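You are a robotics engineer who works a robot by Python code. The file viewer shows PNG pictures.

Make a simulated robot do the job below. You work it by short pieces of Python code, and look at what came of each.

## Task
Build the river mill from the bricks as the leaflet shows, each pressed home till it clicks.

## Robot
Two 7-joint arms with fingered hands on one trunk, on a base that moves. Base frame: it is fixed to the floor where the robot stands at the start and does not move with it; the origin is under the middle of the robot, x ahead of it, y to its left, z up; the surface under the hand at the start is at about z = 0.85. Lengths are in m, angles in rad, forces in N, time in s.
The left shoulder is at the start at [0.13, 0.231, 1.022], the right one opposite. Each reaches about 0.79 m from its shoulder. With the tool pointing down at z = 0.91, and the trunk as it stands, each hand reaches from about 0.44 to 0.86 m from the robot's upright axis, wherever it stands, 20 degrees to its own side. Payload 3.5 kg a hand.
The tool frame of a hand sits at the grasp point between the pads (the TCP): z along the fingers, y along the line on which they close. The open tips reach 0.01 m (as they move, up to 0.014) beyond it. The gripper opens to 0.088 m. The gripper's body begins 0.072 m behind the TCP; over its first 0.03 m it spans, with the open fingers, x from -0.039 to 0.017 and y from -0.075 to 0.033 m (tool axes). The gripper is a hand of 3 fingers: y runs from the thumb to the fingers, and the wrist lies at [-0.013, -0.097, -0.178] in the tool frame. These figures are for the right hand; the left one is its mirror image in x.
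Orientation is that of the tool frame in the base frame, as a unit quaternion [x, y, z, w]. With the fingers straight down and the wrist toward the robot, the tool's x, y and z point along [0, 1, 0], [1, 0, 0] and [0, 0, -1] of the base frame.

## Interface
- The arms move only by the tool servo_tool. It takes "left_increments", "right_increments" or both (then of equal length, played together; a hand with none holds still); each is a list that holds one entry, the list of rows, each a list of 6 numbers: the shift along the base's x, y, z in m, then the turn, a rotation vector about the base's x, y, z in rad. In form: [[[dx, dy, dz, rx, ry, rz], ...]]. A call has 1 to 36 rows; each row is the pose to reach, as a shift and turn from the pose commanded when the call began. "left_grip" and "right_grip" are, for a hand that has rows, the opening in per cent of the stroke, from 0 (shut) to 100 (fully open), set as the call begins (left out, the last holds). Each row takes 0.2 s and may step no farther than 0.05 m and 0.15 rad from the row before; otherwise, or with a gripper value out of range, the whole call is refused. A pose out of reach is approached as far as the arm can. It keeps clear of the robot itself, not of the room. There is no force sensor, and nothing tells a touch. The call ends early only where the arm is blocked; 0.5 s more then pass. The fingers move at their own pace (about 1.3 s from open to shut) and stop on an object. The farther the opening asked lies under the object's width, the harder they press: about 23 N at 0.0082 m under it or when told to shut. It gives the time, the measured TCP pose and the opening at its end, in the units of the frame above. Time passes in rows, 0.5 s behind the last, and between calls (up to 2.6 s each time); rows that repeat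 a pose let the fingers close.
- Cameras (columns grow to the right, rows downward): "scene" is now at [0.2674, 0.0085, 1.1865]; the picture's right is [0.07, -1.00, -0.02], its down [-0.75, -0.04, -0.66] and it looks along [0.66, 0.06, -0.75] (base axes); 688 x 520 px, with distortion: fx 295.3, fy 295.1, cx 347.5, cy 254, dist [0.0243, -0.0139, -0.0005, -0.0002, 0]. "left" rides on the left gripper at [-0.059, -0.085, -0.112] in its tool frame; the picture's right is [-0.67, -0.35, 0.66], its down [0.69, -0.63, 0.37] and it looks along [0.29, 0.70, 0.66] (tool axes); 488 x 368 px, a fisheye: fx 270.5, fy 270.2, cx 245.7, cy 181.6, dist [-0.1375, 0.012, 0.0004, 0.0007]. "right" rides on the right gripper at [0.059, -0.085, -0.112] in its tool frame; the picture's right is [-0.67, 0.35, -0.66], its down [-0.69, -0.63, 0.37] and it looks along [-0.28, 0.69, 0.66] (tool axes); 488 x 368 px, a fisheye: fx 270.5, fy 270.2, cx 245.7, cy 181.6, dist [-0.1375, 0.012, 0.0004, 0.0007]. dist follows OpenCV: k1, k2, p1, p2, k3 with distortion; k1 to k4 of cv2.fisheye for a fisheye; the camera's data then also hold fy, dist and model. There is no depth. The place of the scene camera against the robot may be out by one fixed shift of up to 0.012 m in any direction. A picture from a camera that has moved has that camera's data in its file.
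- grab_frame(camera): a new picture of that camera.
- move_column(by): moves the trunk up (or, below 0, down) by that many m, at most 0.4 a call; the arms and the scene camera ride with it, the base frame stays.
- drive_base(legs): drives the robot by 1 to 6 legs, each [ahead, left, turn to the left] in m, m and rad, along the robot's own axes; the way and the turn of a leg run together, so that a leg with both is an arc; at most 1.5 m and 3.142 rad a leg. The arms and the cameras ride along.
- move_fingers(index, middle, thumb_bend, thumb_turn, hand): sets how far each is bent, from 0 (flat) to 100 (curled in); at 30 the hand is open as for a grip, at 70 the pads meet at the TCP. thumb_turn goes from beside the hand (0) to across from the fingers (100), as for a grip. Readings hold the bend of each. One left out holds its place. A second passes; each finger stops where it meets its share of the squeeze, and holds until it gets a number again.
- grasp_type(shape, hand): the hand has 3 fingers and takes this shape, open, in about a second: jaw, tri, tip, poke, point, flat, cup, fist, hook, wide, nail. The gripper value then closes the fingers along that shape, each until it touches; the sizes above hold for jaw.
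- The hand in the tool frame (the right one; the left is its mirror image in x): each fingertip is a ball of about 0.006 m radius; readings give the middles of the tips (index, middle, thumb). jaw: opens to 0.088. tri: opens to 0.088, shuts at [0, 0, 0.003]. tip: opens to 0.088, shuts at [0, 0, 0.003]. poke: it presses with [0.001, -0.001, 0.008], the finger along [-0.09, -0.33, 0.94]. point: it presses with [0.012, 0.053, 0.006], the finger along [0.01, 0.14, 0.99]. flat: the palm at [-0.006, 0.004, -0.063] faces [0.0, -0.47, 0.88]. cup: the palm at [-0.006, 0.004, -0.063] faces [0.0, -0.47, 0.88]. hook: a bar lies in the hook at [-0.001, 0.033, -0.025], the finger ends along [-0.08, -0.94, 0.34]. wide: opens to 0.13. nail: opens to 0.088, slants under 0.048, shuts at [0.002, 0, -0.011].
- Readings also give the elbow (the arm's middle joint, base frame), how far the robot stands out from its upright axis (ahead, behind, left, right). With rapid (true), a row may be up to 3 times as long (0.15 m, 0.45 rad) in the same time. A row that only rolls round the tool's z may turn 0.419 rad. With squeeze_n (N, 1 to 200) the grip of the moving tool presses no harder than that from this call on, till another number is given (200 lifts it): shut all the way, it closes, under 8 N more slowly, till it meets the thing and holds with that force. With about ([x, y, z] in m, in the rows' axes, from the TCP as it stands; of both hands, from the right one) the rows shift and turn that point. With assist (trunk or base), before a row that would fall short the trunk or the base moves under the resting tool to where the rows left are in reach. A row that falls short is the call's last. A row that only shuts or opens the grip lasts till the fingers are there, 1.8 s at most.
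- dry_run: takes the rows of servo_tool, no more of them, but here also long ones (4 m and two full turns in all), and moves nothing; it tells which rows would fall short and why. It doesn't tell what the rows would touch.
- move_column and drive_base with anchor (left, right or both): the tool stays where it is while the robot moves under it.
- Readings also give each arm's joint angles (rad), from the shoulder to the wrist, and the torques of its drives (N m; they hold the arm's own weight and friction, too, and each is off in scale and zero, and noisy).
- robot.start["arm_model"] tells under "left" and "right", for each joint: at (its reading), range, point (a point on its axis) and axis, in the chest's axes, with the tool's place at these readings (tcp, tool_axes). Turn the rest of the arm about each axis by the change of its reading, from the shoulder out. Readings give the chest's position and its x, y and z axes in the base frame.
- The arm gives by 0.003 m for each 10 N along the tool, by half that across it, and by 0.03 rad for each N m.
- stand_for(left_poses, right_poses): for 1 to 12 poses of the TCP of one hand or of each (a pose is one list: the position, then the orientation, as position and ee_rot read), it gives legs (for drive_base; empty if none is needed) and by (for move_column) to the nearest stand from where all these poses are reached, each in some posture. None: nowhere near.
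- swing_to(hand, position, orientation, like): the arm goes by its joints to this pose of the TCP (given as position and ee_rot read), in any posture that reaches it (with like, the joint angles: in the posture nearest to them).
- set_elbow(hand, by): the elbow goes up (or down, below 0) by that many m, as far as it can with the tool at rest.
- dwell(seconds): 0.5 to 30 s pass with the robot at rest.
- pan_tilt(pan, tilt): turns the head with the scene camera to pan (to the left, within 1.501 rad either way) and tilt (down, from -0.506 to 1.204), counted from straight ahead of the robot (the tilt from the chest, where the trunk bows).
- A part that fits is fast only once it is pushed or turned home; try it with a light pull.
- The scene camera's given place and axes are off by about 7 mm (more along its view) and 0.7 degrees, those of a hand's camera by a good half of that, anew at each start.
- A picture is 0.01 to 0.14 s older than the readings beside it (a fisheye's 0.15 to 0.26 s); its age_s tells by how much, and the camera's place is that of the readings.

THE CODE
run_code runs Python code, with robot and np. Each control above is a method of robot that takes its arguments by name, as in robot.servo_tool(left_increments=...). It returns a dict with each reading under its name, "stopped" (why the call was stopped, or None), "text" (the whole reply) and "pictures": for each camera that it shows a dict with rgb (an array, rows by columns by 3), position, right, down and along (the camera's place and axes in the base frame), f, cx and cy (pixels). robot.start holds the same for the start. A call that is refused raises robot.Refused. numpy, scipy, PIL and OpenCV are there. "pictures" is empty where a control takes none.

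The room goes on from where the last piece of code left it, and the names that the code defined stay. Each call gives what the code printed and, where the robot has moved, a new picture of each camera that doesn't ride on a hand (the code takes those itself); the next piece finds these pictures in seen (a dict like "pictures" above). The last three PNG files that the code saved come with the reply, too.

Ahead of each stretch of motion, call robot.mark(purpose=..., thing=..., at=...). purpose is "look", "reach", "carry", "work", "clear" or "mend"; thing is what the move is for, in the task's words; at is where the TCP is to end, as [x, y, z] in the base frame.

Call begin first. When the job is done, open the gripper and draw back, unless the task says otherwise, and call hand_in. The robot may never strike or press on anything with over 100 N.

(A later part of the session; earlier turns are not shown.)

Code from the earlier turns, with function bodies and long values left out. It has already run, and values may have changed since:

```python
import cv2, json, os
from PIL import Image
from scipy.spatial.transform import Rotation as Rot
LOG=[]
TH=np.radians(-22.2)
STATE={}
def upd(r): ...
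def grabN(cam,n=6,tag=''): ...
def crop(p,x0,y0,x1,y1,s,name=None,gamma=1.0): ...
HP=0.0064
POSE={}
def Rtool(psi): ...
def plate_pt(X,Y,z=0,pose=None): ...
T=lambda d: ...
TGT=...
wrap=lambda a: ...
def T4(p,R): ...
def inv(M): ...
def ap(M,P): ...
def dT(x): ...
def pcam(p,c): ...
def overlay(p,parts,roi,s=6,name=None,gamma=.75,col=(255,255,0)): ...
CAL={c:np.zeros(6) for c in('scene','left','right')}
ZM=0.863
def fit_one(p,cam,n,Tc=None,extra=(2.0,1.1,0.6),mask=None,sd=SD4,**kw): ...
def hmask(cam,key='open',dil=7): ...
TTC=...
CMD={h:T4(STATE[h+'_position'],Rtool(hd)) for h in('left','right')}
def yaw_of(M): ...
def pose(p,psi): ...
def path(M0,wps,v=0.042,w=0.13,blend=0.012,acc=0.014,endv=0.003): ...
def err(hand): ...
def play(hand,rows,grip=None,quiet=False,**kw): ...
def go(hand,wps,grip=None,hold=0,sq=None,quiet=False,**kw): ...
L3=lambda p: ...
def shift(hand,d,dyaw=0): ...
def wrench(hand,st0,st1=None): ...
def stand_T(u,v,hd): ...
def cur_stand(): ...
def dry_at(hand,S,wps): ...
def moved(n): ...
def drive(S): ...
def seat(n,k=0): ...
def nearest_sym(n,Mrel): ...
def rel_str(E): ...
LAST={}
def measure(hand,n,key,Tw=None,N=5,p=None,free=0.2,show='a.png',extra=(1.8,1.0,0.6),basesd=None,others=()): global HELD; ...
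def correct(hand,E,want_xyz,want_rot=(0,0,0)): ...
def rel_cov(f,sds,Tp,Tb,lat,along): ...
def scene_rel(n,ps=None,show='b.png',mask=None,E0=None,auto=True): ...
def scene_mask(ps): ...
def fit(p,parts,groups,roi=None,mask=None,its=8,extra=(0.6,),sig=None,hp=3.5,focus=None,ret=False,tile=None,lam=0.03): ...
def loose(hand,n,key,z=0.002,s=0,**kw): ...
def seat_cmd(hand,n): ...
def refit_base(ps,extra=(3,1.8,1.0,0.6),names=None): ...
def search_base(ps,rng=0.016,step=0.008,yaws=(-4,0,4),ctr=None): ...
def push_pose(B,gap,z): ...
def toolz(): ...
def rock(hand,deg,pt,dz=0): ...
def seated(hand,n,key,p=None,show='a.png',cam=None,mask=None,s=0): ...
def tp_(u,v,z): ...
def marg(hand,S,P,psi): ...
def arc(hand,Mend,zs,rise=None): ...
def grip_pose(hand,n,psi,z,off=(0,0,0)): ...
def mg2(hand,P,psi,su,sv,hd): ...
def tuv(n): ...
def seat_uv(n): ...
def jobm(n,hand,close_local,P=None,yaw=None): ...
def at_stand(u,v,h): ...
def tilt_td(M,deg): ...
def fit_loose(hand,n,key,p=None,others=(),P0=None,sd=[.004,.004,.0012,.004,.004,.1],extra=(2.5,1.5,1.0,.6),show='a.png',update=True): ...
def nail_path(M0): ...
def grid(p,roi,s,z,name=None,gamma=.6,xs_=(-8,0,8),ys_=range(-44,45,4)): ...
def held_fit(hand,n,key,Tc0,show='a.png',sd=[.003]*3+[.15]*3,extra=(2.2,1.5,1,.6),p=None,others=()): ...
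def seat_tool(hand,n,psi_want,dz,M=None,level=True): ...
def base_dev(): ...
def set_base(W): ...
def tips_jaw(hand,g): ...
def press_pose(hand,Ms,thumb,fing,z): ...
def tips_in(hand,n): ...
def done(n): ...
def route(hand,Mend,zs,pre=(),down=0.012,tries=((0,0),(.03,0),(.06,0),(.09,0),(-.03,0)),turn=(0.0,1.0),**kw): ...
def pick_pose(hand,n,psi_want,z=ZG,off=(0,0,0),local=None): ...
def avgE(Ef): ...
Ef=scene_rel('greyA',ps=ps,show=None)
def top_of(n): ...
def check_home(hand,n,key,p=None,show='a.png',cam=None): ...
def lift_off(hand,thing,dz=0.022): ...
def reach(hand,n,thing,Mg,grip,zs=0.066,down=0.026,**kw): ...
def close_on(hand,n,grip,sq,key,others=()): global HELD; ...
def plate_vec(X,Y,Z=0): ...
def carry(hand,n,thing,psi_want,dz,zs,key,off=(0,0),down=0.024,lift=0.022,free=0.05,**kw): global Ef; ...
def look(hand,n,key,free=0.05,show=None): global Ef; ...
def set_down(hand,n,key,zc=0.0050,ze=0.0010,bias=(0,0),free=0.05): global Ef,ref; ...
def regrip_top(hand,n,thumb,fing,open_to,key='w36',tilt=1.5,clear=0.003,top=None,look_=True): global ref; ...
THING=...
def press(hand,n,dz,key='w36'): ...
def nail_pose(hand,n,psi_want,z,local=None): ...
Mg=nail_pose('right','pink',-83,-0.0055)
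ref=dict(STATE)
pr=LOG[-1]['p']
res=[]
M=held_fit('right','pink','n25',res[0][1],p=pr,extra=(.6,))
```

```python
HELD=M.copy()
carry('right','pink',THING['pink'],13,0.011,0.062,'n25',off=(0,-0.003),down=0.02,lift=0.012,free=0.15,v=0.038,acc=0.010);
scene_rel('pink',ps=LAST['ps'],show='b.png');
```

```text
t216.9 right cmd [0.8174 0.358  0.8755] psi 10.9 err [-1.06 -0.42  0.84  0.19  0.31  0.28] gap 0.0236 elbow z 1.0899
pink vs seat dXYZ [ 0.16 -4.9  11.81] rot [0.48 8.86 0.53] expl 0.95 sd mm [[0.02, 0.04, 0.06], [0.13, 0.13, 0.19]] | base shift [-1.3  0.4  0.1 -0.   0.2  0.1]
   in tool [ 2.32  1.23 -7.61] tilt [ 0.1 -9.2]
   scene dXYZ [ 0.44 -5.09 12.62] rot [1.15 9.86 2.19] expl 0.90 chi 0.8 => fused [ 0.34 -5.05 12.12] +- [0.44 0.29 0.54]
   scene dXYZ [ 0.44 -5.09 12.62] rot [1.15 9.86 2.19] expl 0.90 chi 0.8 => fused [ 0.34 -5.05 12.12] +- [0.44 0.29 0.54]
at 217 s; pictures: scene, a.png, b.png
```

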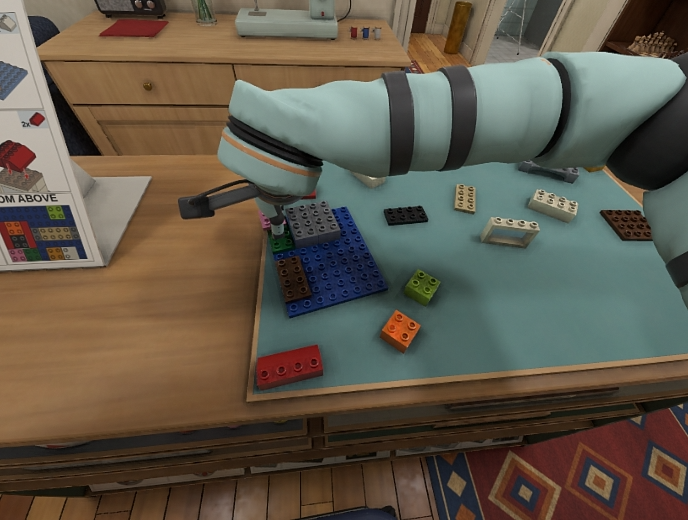

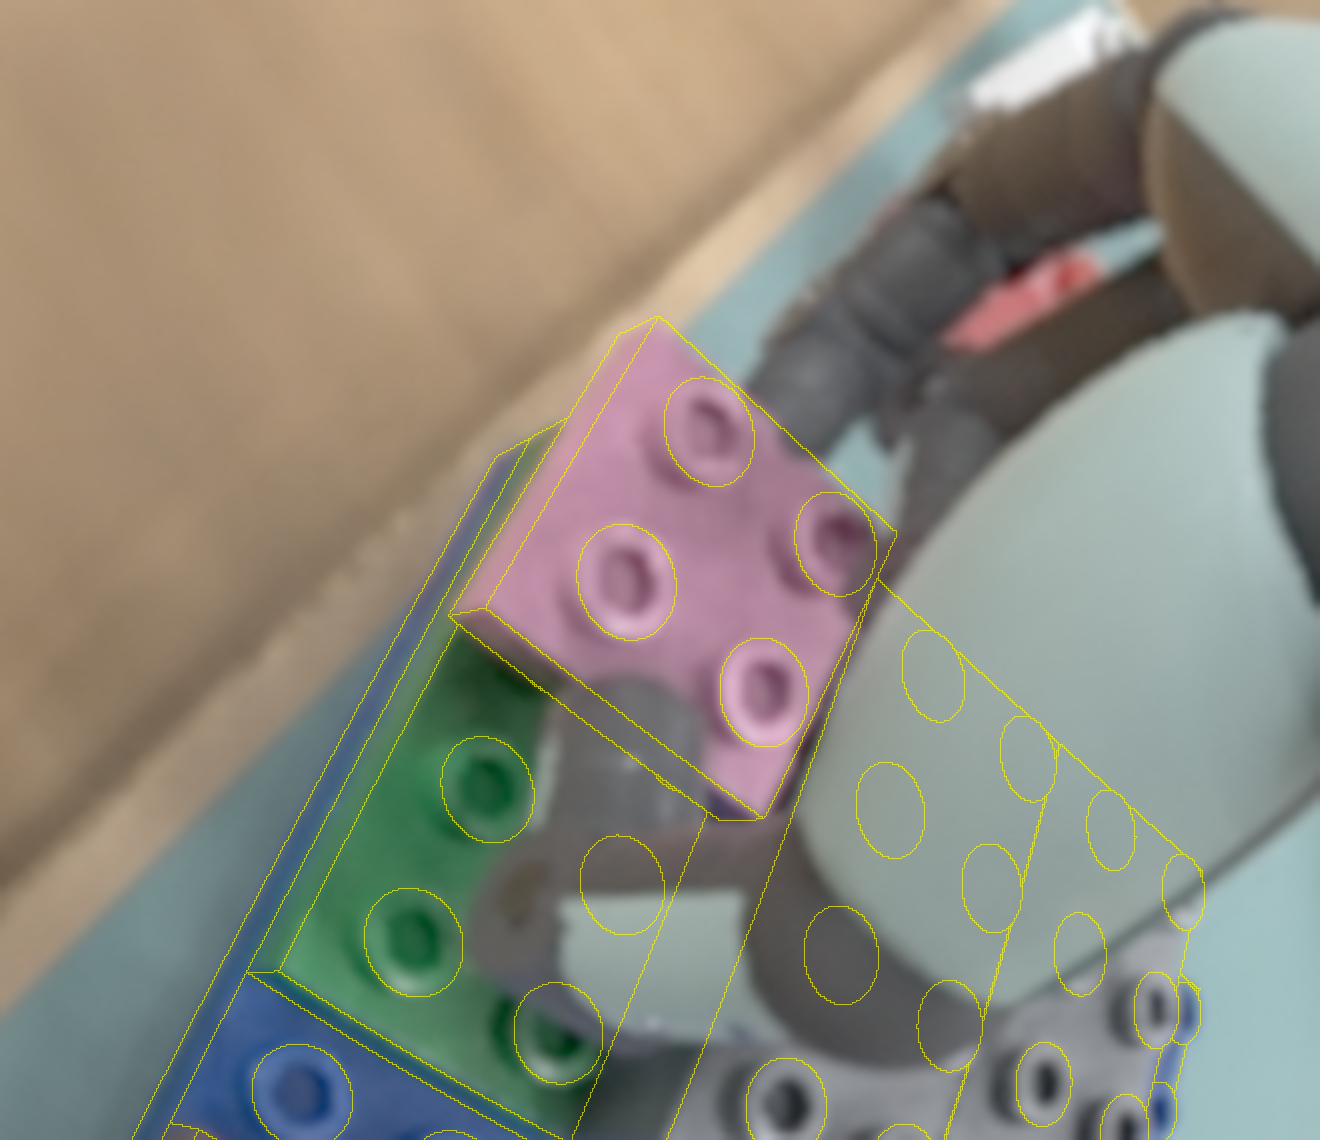

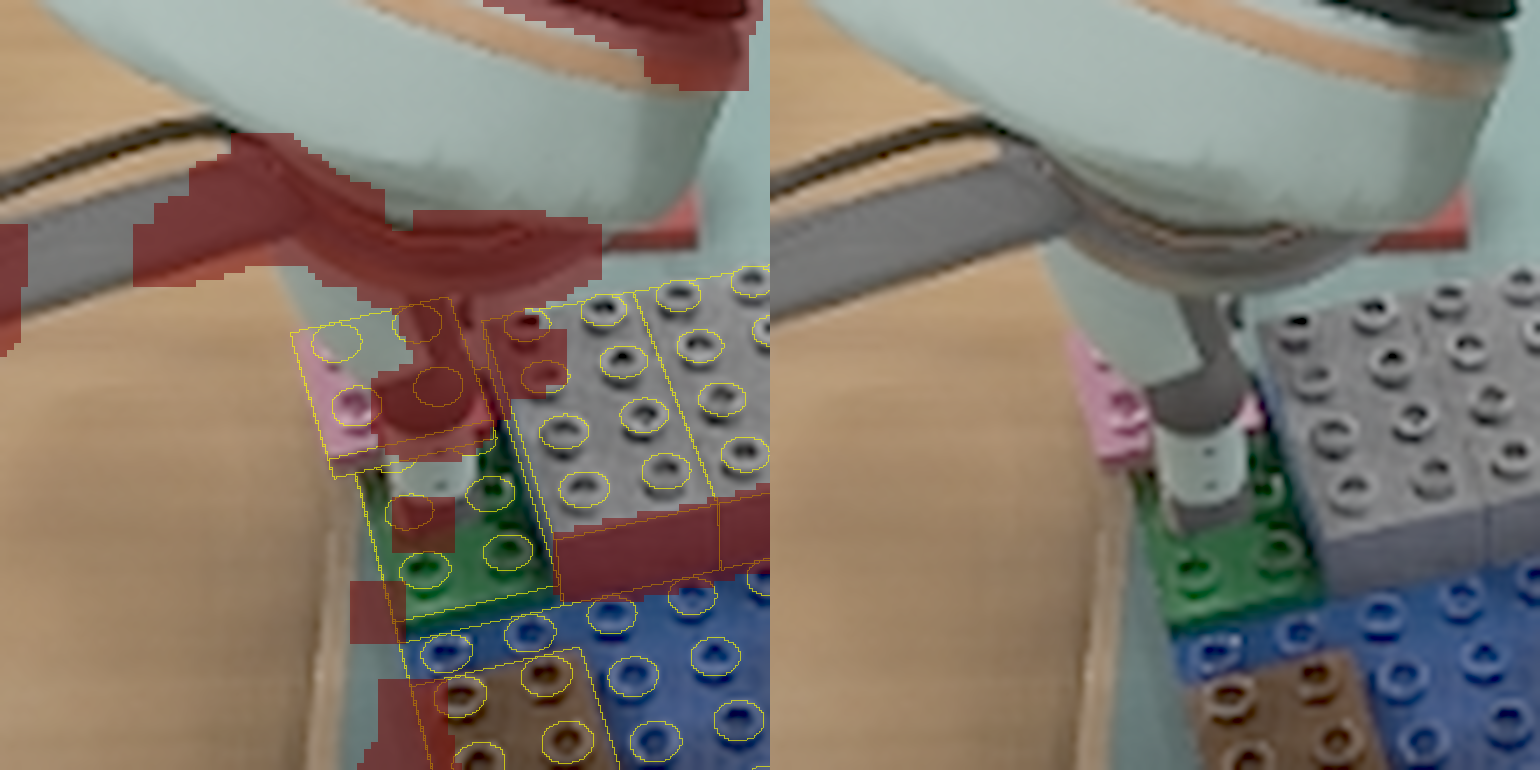

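```python
go('right',[correct('right',Ef,[0,-0.0015,0.0085],(0,4,0)),correct('right',Ef,[0,-0.0003,0.0066],(0,2,0))],v=0.004,w=0.05,endv=0.0006,blend=0.001); ref=dict(STATE)
look('right','pink','n25',free=0.1); print(tips_in('right','pink'))
```

```text
t218.0 right cmd [0.816  0.3535 0.8701] psi 9.9 err [ 0.61  0.45 -1.33  0.1   0.17  0.29] gap 0.0236 elbow z 1.0868
pink vs seat dXYZ [-0.58 -0.27  5.8 ] rot [ 0.66  1.54 -0.13] expl 0.94 sd mm [[0.02, 0.04, 0.06], [0.09, 0.12, 0.17]] | base shift [ 0.3  2.2 -0.1 -0.  -0.2 -0.1]
   in tool [ 2.36  1.15 -7.51] tilt [ 0.9 -8.7]
   scene dXYZ [-0.45 -0.08  6.4 ] rot [1.55 2.06 0.62] expl 0.91 chi 1.2 => fused [-0.57 -0.28  5.92] +- [0.35 0.25 0.5 ]
[[-17.4, 1.1, 7.4], [-0.9, 10.6, 44.2], [17.3, -1.6, 12.0]]
at 218 s; pictures: scene, a.png
```

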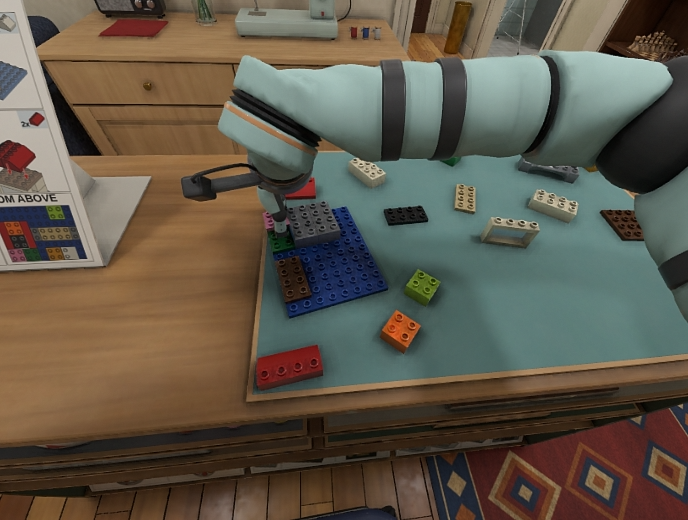

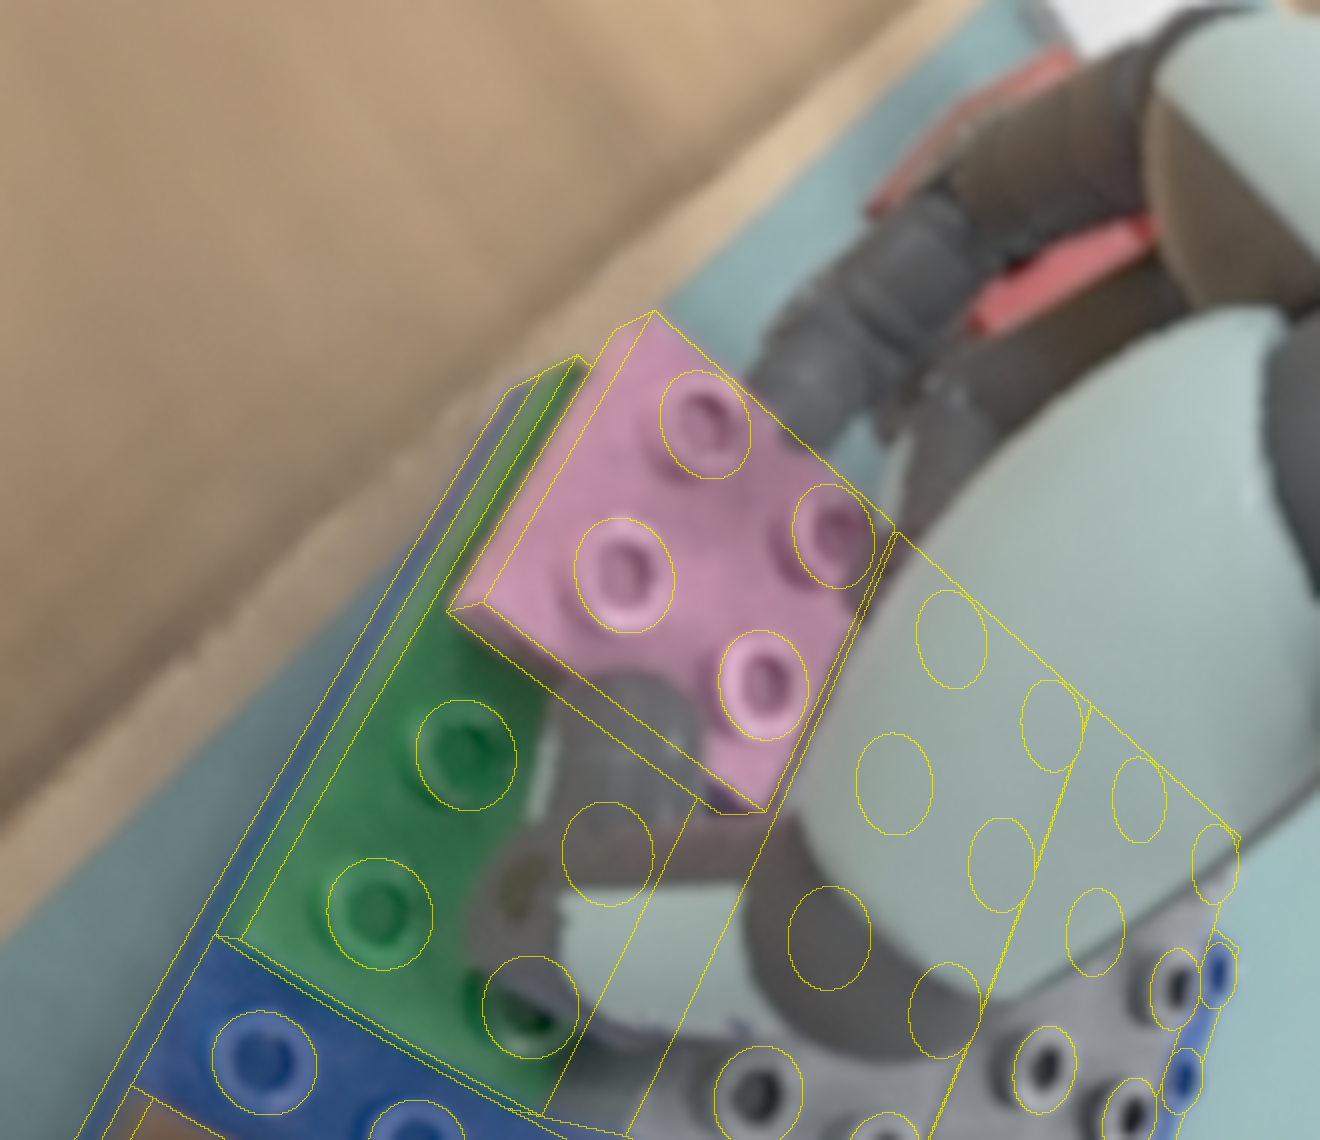

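```python
go('right',[correct('right',Ef,[-0.0001,-0.0001,0.0052],(0.5,2,0)),correct('right',Ef,[-0.0001,-0.0001,0.0022],(0.5,2,0))],v=0.002,endv=0.0006,blend=0.0003); print('F',wrench('right',ref).round(1))
loose('right','pink','n25',z=0.004,N=4,free=0.1,extra=(1.5,1,.6)); Ef=avgE(scene_rel('pink',ps=grabN('scene',4),show=None)); print(tips_in('right','pink'))
```

```text
t218.7 right cmd [0.8155 0.3535 0.8664] psi 9.9 err [0.36 0.4  0.62 0.26 0.23 0.25] gap 0.0237 elbow z 1.083
F [-1.  -1.1  6.4]
pink vs seat dXYZ [-0.38 -0.36  4.49] rot [-0.41  1.62 -0.22] expl 0.95 sd mm [[0.02, 0.04, 0.06], [0.12, 0.1, 0.17]] | base shift [-0.   0.3 -0.4  0.1  0.1  0. ]
   scene dXYZ [-0.02 -0.13  4.43] rot [-0.42  1.44  0.35] expl 0.91 chi 0.5 => fused [-0.59 -0.15  4.06] +- [0.36 0.26 0.51]
[[-17.2, 1.0, 5.8], [-0.6, 10.8, 42.6], [17.5, -1.7, 10.4]]
at 219 s; pictures: scene, a.png
```

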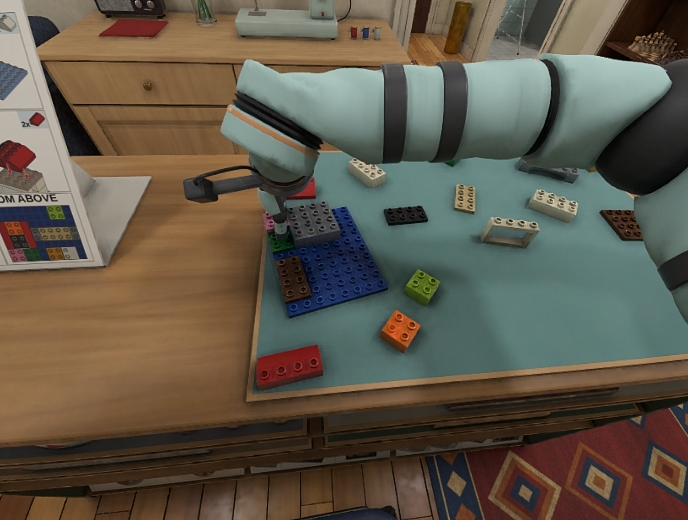

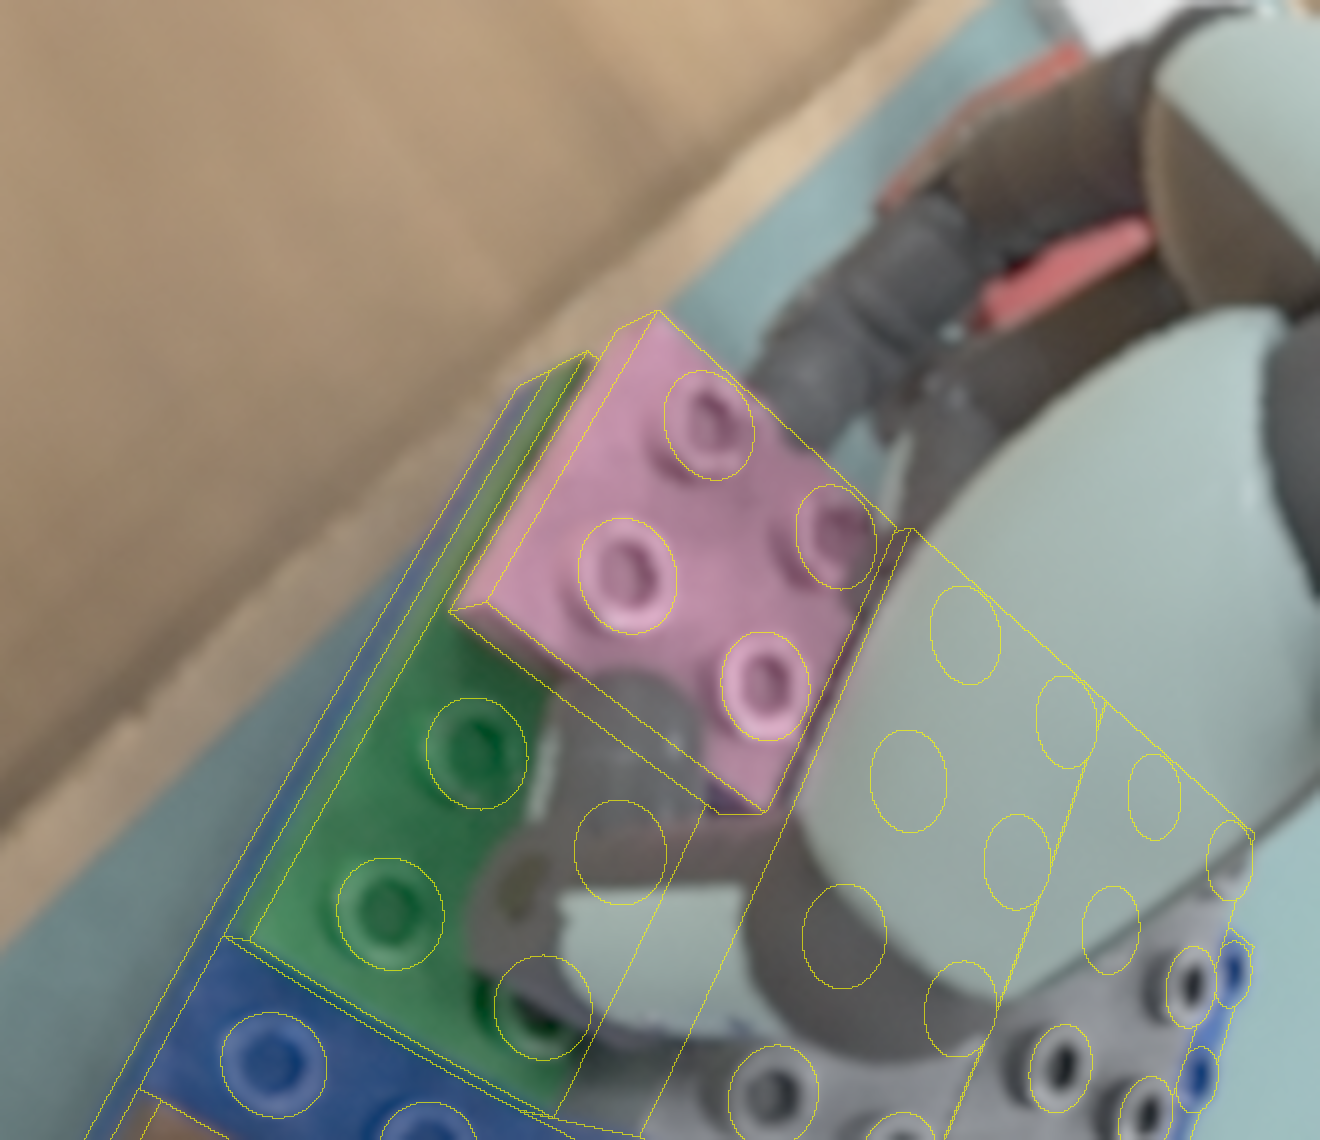

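```python
d=plate_vec(0.0004,0,0.0012)
play('right',[np.r_[d,0,0,0]]*2,grip=43,squeeze_n=200); print('F',wrench('right',ref).round(1))
loose('right','pink','n42',z=0.003,N=4,free=0.1,extra=(1.5,1,.6)); Ef=avgE(scene_rel('pink',ps=grabN('scene',4),show=None)); print(tips_in('right','pink'))
```

```text
t219.6 right cmd [0.8151 0.3536 0.8676] psi 9.9 err [-0.45  0.04  0.52  0.1   0.25  0.26] gap 0.0308 elbow z 1.0829
F [-0.2  0.2  1.5]
pink vs seat dXYZ [-0.17 -0.05  3.62] rot [ 0.2   1.43 -0.05] expl 0.94 sd mm [[0.02, 0.04, 0.07], [0.11, 0.1, 0.15]] | base shift [ 0.1  0.  -0.2  0.1 -0.1  0.1]
   scene dXYZ [-0.15 -0.06  3.49] rot [-0.01  0.19  0.22] expl 0.91 chi 0.1 => fused [-0.2  -0.02  3.54] +- [0.35 0.25 0.5 ]
[[-20.3, 2.0, 4.7], [-0.2, 11.6, 41.5], [22.0, 0.7, 11.2]]
at 220 s; pictures: scene, a.png
```

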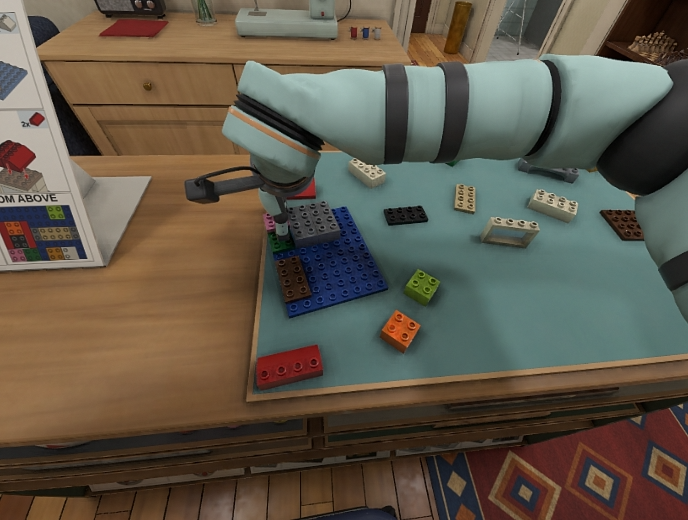

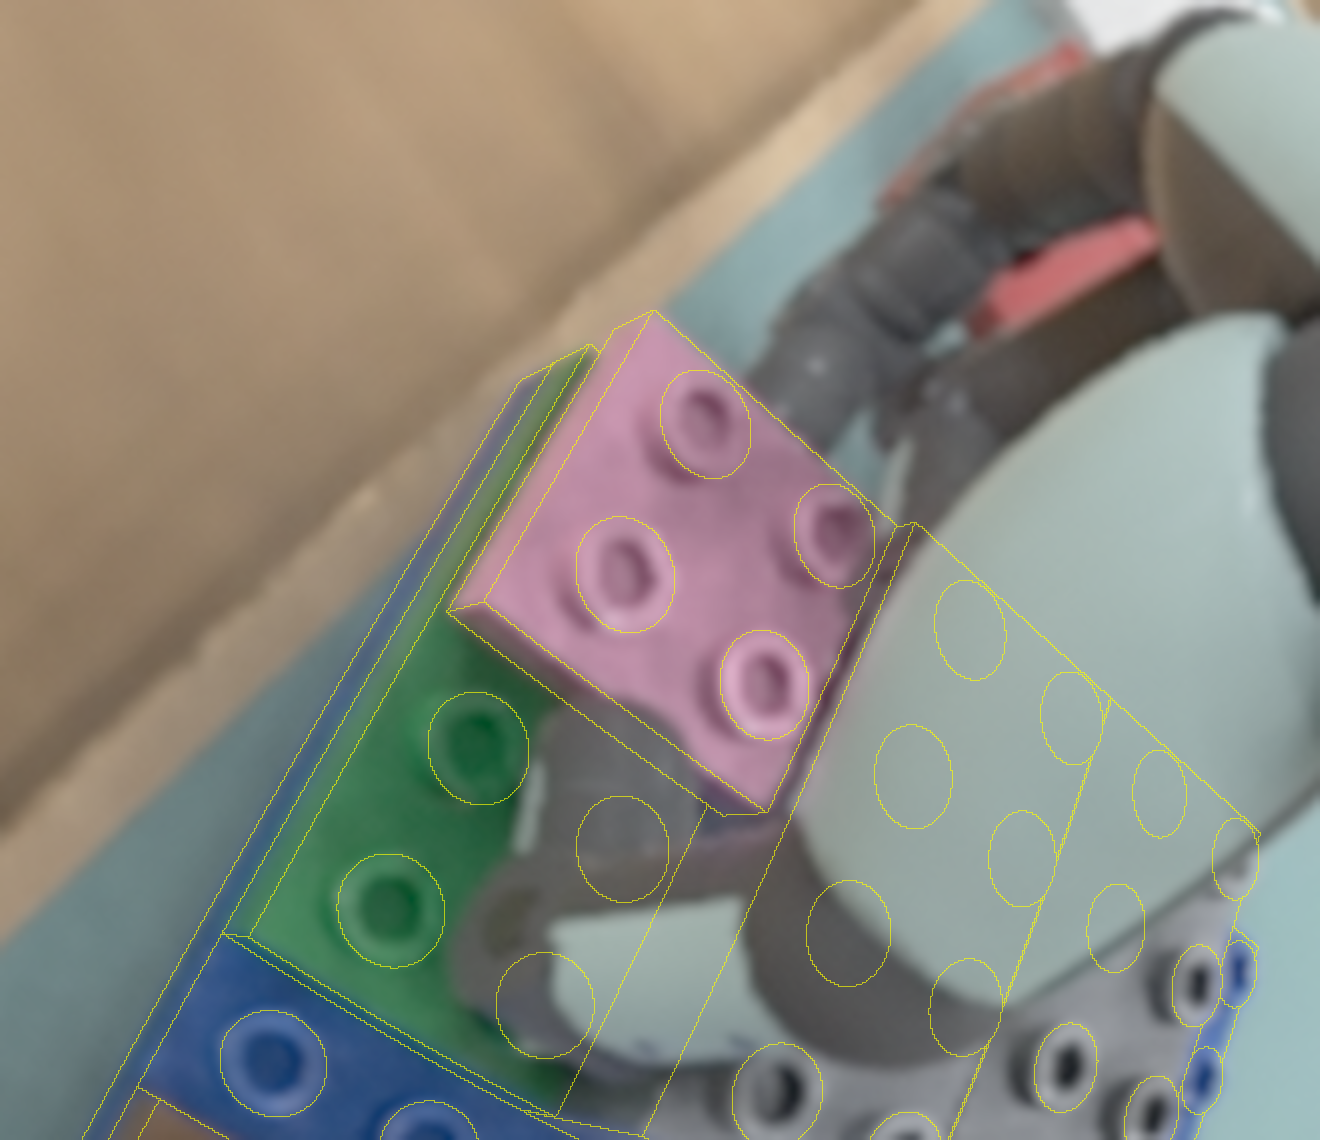

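```python
def finger_press_pose(hand,n,xy,psi_want,g,clear=0.003,top=None):
    """the middle between the index and middle fingertips over xy of the seat"""
    Sc=seat_cmd(hand,n); Sc[2,3]=ZM+HP+TGT[n][2]; y0=np.arctan2(Sc[1,0],Sc[0,0]); psi=min([y0+k*np.pi/2 for k in range(4)],key=lambda p:abs(wrap(p-T(psi_want))))
    R=Rtool(psi); return T4(ap(Sc,np.r_[xy,(top or top_of(n))+0.0037+0.006+0.003+clear])-R@tips_jaw(hand,g)[:2].mean(0),R)
Mp=finger_press_pose('right','pink',[0.001,-0.0005],13,30)
robot.mark(purpose='work',thing=THING['pink']+' (press home)',at=L3(Mp[:3,3]-[0,0,.006]))
up=pose(CMD['right'][:3,3]+[0,0,0.034]+plate_vec(0.006,0),yaw_of(Mp))
rows=path(CMD['right'],[shift('right',[0,0,0.014]),up],v=0.015,acc=0.006,endv=0.006,blend=0.003)
play('right',np.vstack([[[0,0,0.0005,0,0,0]]*2,rows]),grip=52)
upd(robot.grasp_type(shape='jaw',hand='right'))
go('right',[T4(Mp[:3,3]+[0,0,.002],Mp[:3,:3]),Mp],grip=30,v=0.003,endv=0.001,blend=0.001); ref=dict(STATE)
loose('right','pink','w36',z=0.003,N=3,free=0.05,extra=(1.5,1,.6)); print(tips_in('right','pink')); base_dev()
```

```text
t221.8 right cmd [0.8092 0.3544 0.9016] psi 13.4 err [ 0.19  0.87 -0.78  0.17  0.15  0.39] gap 0.0471 elbow z 1.1049
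t224.3 right cmd [0.798  0.3612 0.8967] psi 13.4 err [ 1.72  0.62 -0.13  0.09  0.07  0.39] gap 0.0263 elbow z 1.1051
pink vs seat dXYZ [ 0.48 -0.62  4.09] rot [-0.95 -0.36  0.7 ] expl 0.94 sd mm [[0.02, 0.04, 0.08], [0.26, 0.18, 0.3]] | base shift [ 0.   0.1 -0.4  0.1 -0.1  0. ]
[[2.9, -8.0, 22.3], [2.3, 6.9, 23.1], [37.4, -3.2, 23.9]]
base off: mm [-0.6  0.8 -0.7] deg [-0.18 -0.09  0.01]
at 224 s; pictures: scene, a.png
```

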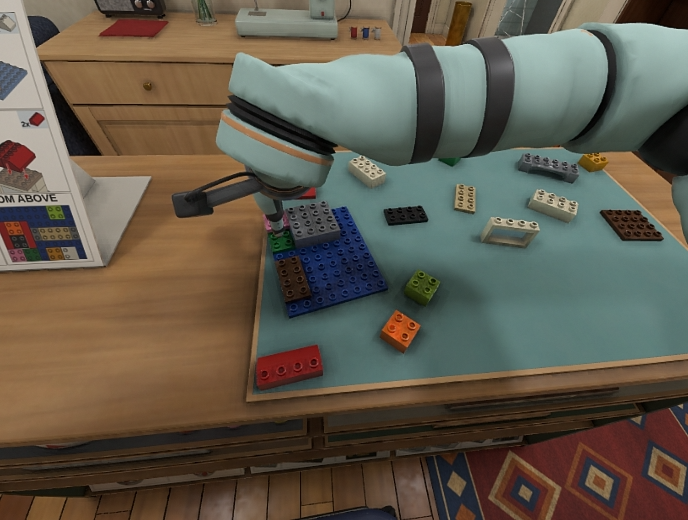

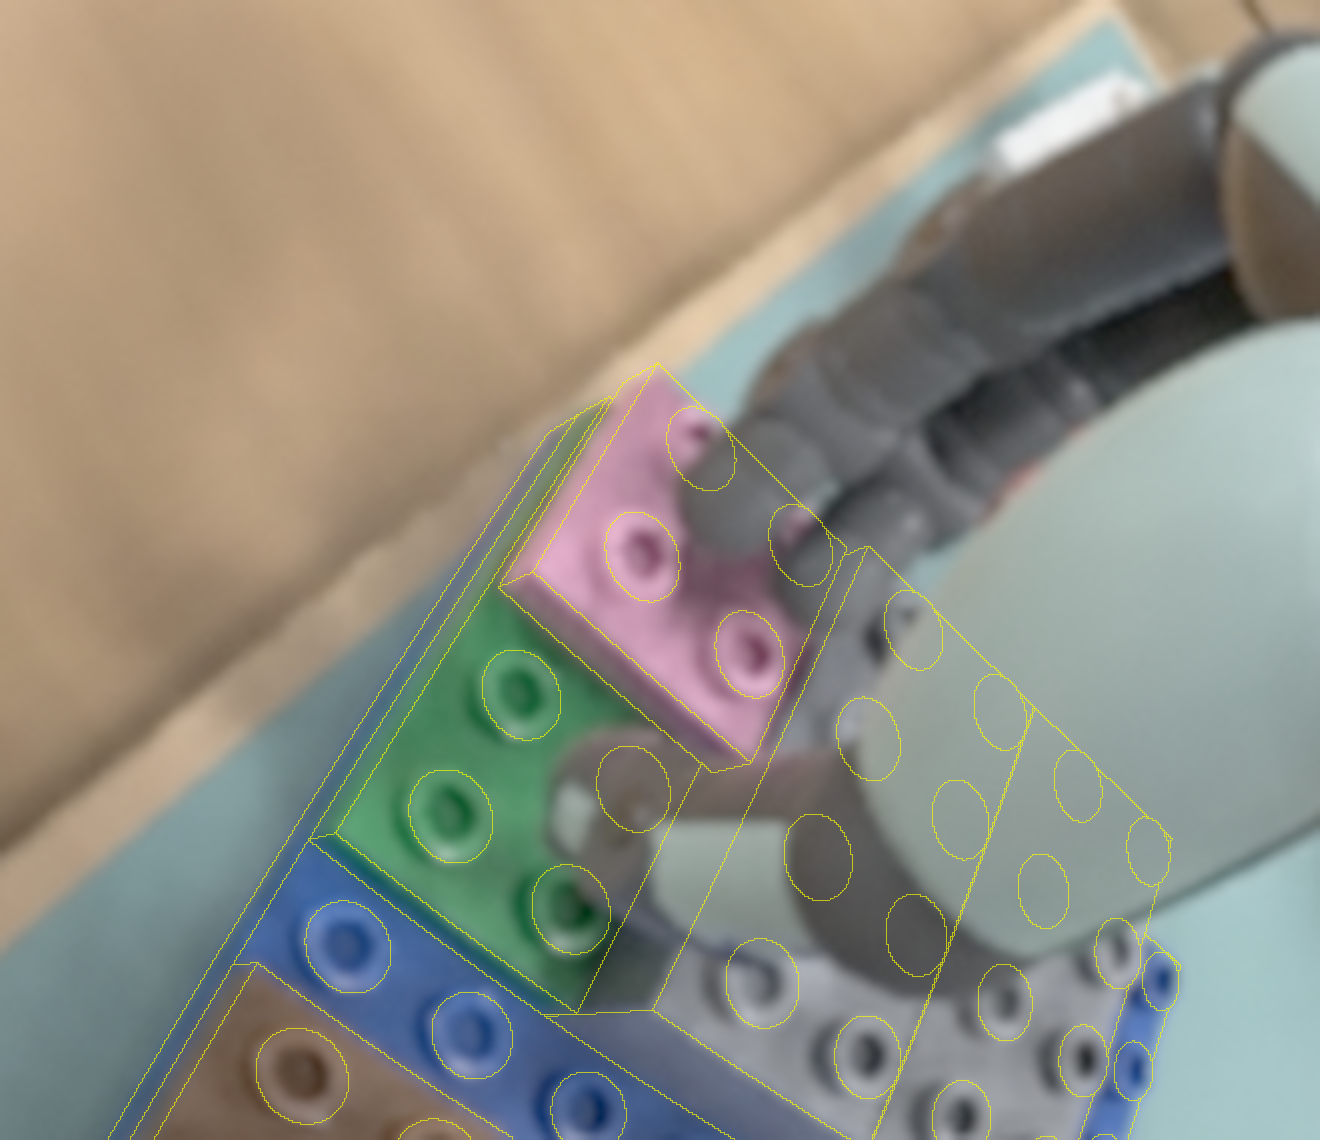

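```python
go('right',[shift('right',plate_vec(-0.0015,0,-0.003)),shift('right',plate_vec(-0.0015,0,-0.0132))],v=0.0035,endv=0.0006,acc=0.003,blend=0.0005); print('F',wrench('right',ref).round(1))
z=check_home('right','pink','w36'); print(tips_in('right','pink')); base_dev()
```

```text
t225.8 right cmd [0.7995 0.361  0.8835] psi 13.4 err [ 0.04 -0.07  4.87 -0.11 -0.4   0.31] gap 0.0258 elbow z 1.0972
F [-1.6 -0.3 14.5]
pink [right] corner gaps mm [-1.17  0.58  0.61 -1.14] mean -0.28 expl 0.94 (other start: -0.34, 0.94)
[[0.8, -8.9, 13.0], [0.3, 7.0, 13.9], [38.4, -2.3, 12.9]]
base off: mm [ 0.2 -0.6 -0.1] deg [-0.14  0.37 -0.07]
at 226 s; pictures: scene, a.png
```

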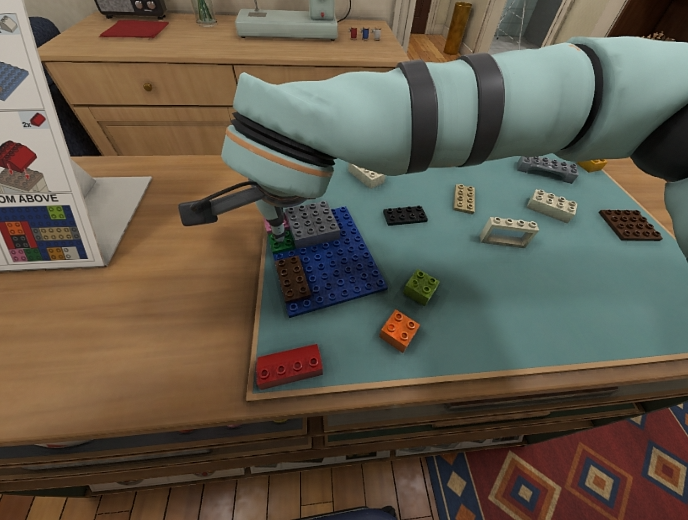

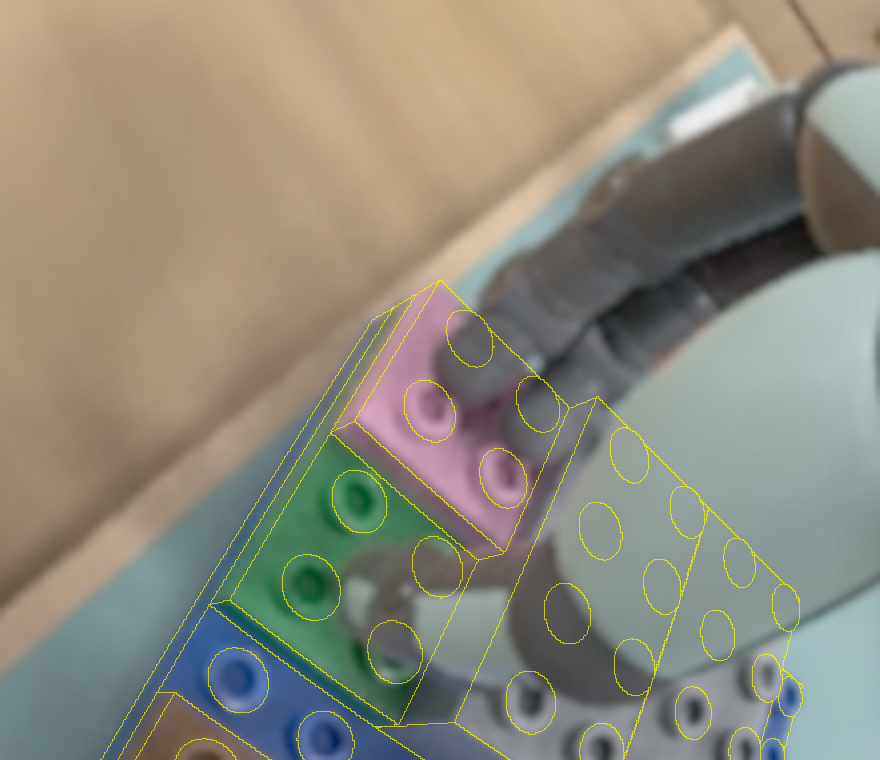

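```python
def tipmask(p,hand,key,st=None,r=0.0085):
    st=st or STATE; m=hmask(hand,key,9).astype(np.uint8); Ci=inv(TTC[hand]@dT(CAL[hand]))
    for i,c in enumerate(np.array(st[hand+'_fingertips'])):
        sgn=-1 if i==2 else 1
        for t in np.linspace(0,1,6):
            q=ap(Ci,c+t*np.array([0,sgn*0.010,-0.022])); uv=pcam(p,q)[0]; cv2.circle(m,tuple(np.round(uv).astype(int)),int(270*r/np.linalg.norm(q)),0,-1)
    return m>0
_hm=hmask
def hmask(cam,key='open',dil=7):
    if isinstance(key,np.ndarray): return key
    return _hm(cam,key,dil)
pr=LAST['p']; mk=tipmask(pr,'right','w36')
z=check_home('right','pink',mk,p=pr,show=None); E=loose('right','pink',mk,z=0.0,p=pr,free=0.08,extra=(1.2,1,.6),show=None)
im=overlay(pr,LAST['f']['parts'],(190,150,300,260),10,None,gamma=.55); mm=cv2.resize(mk[150:260,190:300].astype(np.uint8),None,fx=10,fy=10,interpolation=0)==0; im[mm]=im[mm]//2
Image.fromarray(np.hstack([im,crop(pr,190,150,300,260,10,None,.55)])[:,::1]).resize((1650,825)).save('a.png')
```

```text
pink [right] corner gaps mm [-0.99  0.62  0.69 -0.93] mean -0.15 expl 0.95 (other start: -0.28, 0.95)
pink vs seat dXYZ [ 0.78 -0.6   0.86] rot [-0.39 -3.04  0.34] expl 0.94 sd mm [[0.02, 0.04, 0.07], [0.37, 0.27, 0.46]] | base shift [-0.   0.2 -0.5  0.2  0.   0.1]
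at 226 s; pictures: a.png
```

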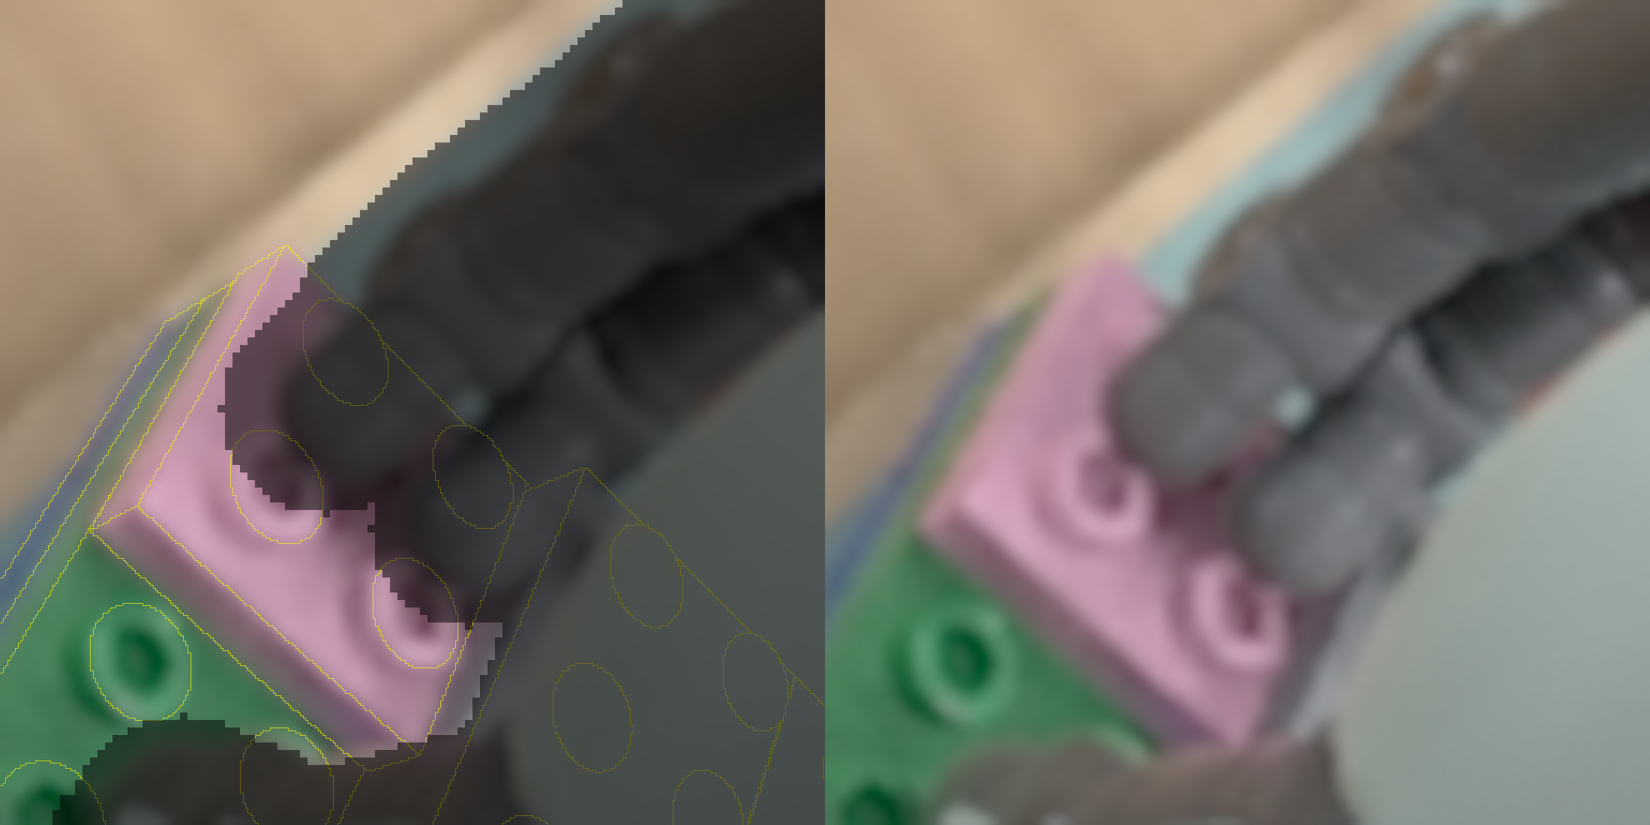

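```python
go('right',[shift('right',plate_vec(0.0008,0,-0.003))],v=0.003,endv=0.0006,acc=0.003); print('F',wrench('right',ref).round(1))
pr=grabN('right',5,'pink'); mk=tipmask(pr,'right','w36',r=0.0075)
z=check_home('right','pink',mk,p=pr,show=None); E=loose('right','pink',mk,z=0.0,p=pr,free=0.08,extra=(1.2,1,.6),show=None); print(tips_in('right','pink')); base_dev()
im=overlay(pr,LAST['f']['parts'],(190,150,300,260),7,None,gamma=.55)
Image.fromarray(np.hstack([im,crop(pr,190,150,300,260,7,None,.55)])).save('a.png')
```

```text
t226.8 right cmd [0.7987 0.3611 0.8805] psi 13.4 err [ 0.23  1.12  7.17 -0.15 -0.88  0.39] gap 0.0263 elbow z 1.0972
F [-1.7  0.6 21.4]
pink [right] corner gaps mm [-0.4  -0.09 -0.16 -0.48] mean -0.28 expl 0.96 (other start: 2.18, 0.91)
pink vs seat dXYZ [ 0.82 -0.51  0.39] rot [-0.3  -1.49  0.02] expl 0.94 sd mm [[0.02, 0.04, 0.07], [0.32, 0.2, 0.34]] | base shift [-0.   0.   0.1 -0.1  0.   0. ]
[[0.1, -8.2, 12.9], [-1.0, 5.8, 12.9], [39.1, -3.1, 11.9]]
base off: mm [-0.2  0.4  0.9] deg [-0.16  0.05  0.02]
at 227 s; pictures: scene, a.png
```

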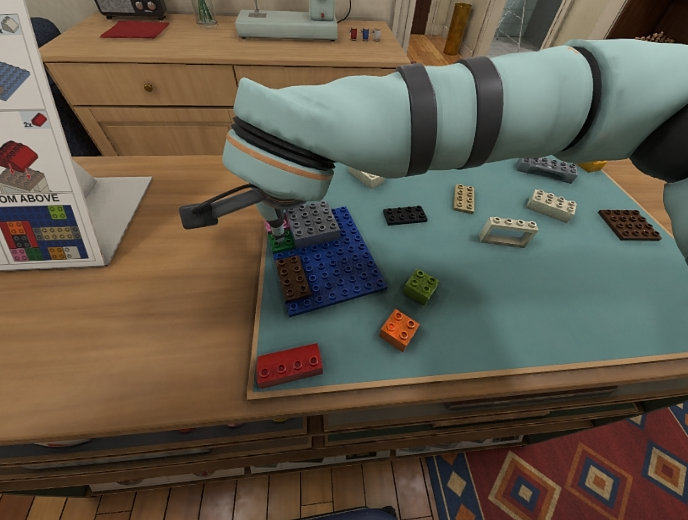

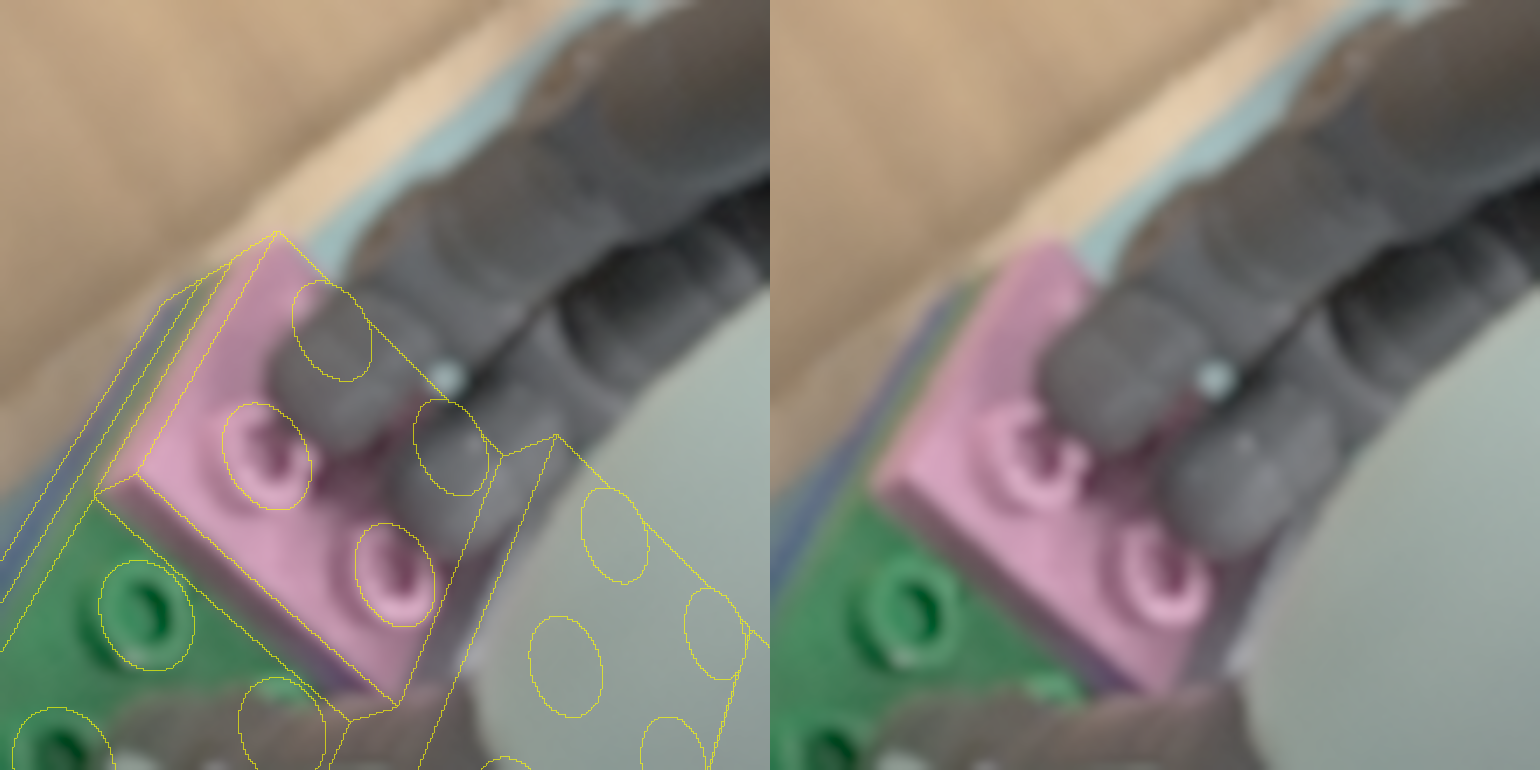

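```python
set_base(LAST['Tb_world']); done('pink')
lift_off('right',THING['pink'],0.045)
z=check_home('right','pink','w36',show='a.png'); base_dev(); set_base(LAST['Tb_world'])
YB=np.degrees(POSE['base'][3]-TH)
su,sv,hh=np.meshgrid(np.arange(0.0,.101,.01),np.arange(0.44,.70,.01),np.arange(-14,15,2.),indexing='ij')
OPT={'yellow':(0,90),'white':(0,),'arch':(90,),'tan':(90,),'creamB':(0,90),'creamA':(0,90),'window':(0,90),'brown44':(0,90),'redF':(0,),'redN':(0,),'black':(90,),'orange':(0,90),'round':(0,),'green22':(0,90),'lime':(0,90)}
order=list(OPT); JM={(n,cl,h):jobm(n,h,cl) for n in OPT for cl in OPT[n] for h in ('right','left')}
BM={n:np.max([v for k,v in JM.items() if k[0]==n],0) for n in order}
for i in range(6):
    m=np.full(su.shape,9.)
    for j in range(i,len(order)):
        m=np.minimum(m,BM[order[j]]); ix=np.unravel_index(m.argmax(),m.shape)
        if m.max()<0.0: break
        out=(order[j],round(float(m.max()),2),float(su[ix].round(2)),float(sv[ix].round(2)),float(hh[ix]))
        if i==0: print('   ',out)
    print(order[i],'->',out)
```

```text
done: ['greenP', 'brownP', 'greyA', 'greyB', 'pink']
pink [right] corner gaps mm [-0.01  0.07  0.44  0.36] mean 0.21 expl 0.96 (other start: 0.28, 0.96)
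base off: mm [ 1.6 -0.2 -0. ] deg [-0.23 -0.24 -0.14]
    ('yellow', 0.4, 0.1, 0.44, 2.0)
    ('white', 0.36, 0.1, 0.47, -2.0)
    ('arch', 0.18, 0.1, 0.59, -4.0)
    ('tan', 0.18, 0.1, 0.59, -4.0)
    ('creamB', 0.16, 0.1, 0.58, -2.0)
    ('creamA', 0.16, 0.1, 0.58, -2.0)
    ('window', 0.16, 0.1, 0.58, -2.0)
    ('brown44', 0.16, 0.1, 0.58, -2.0)
    ('redF', 0.15, 0.1, 0.54, 2.0)
    ('redN', 0.07, 0.08, 0.5, 4.0)
    ('black', 0.07, 0.08, 0.5, 4.0)
    ('orange', 0.07, 0.08, 0.5, 4.0)
    ('round', 0.05, 0.07, 0.55, -2.0)
    ('green22', 0.05, 0.07, 0.55, -2.0)
    ('lime', 0.05, 0.07, 0.55, -2.0)
yellow -> ('lime', 0.05, 0.07, 0.55, -2.0)
white -> ('lime', 0.06, 0.07, 0.65, -12.0)
arch -> ('lime', 0.13, 0.07, 0.54, 2.0)
tan -> ('lime', 0.13, 0.07, 0.54, 2.0)
creamB -> ('lime', 0.13, 0.07, 0.54, 2.0)
creamA -> ('lime', 0.24, 0.06, 0.56, -6.0)
at 228 s; pictures: scene, a.png
```

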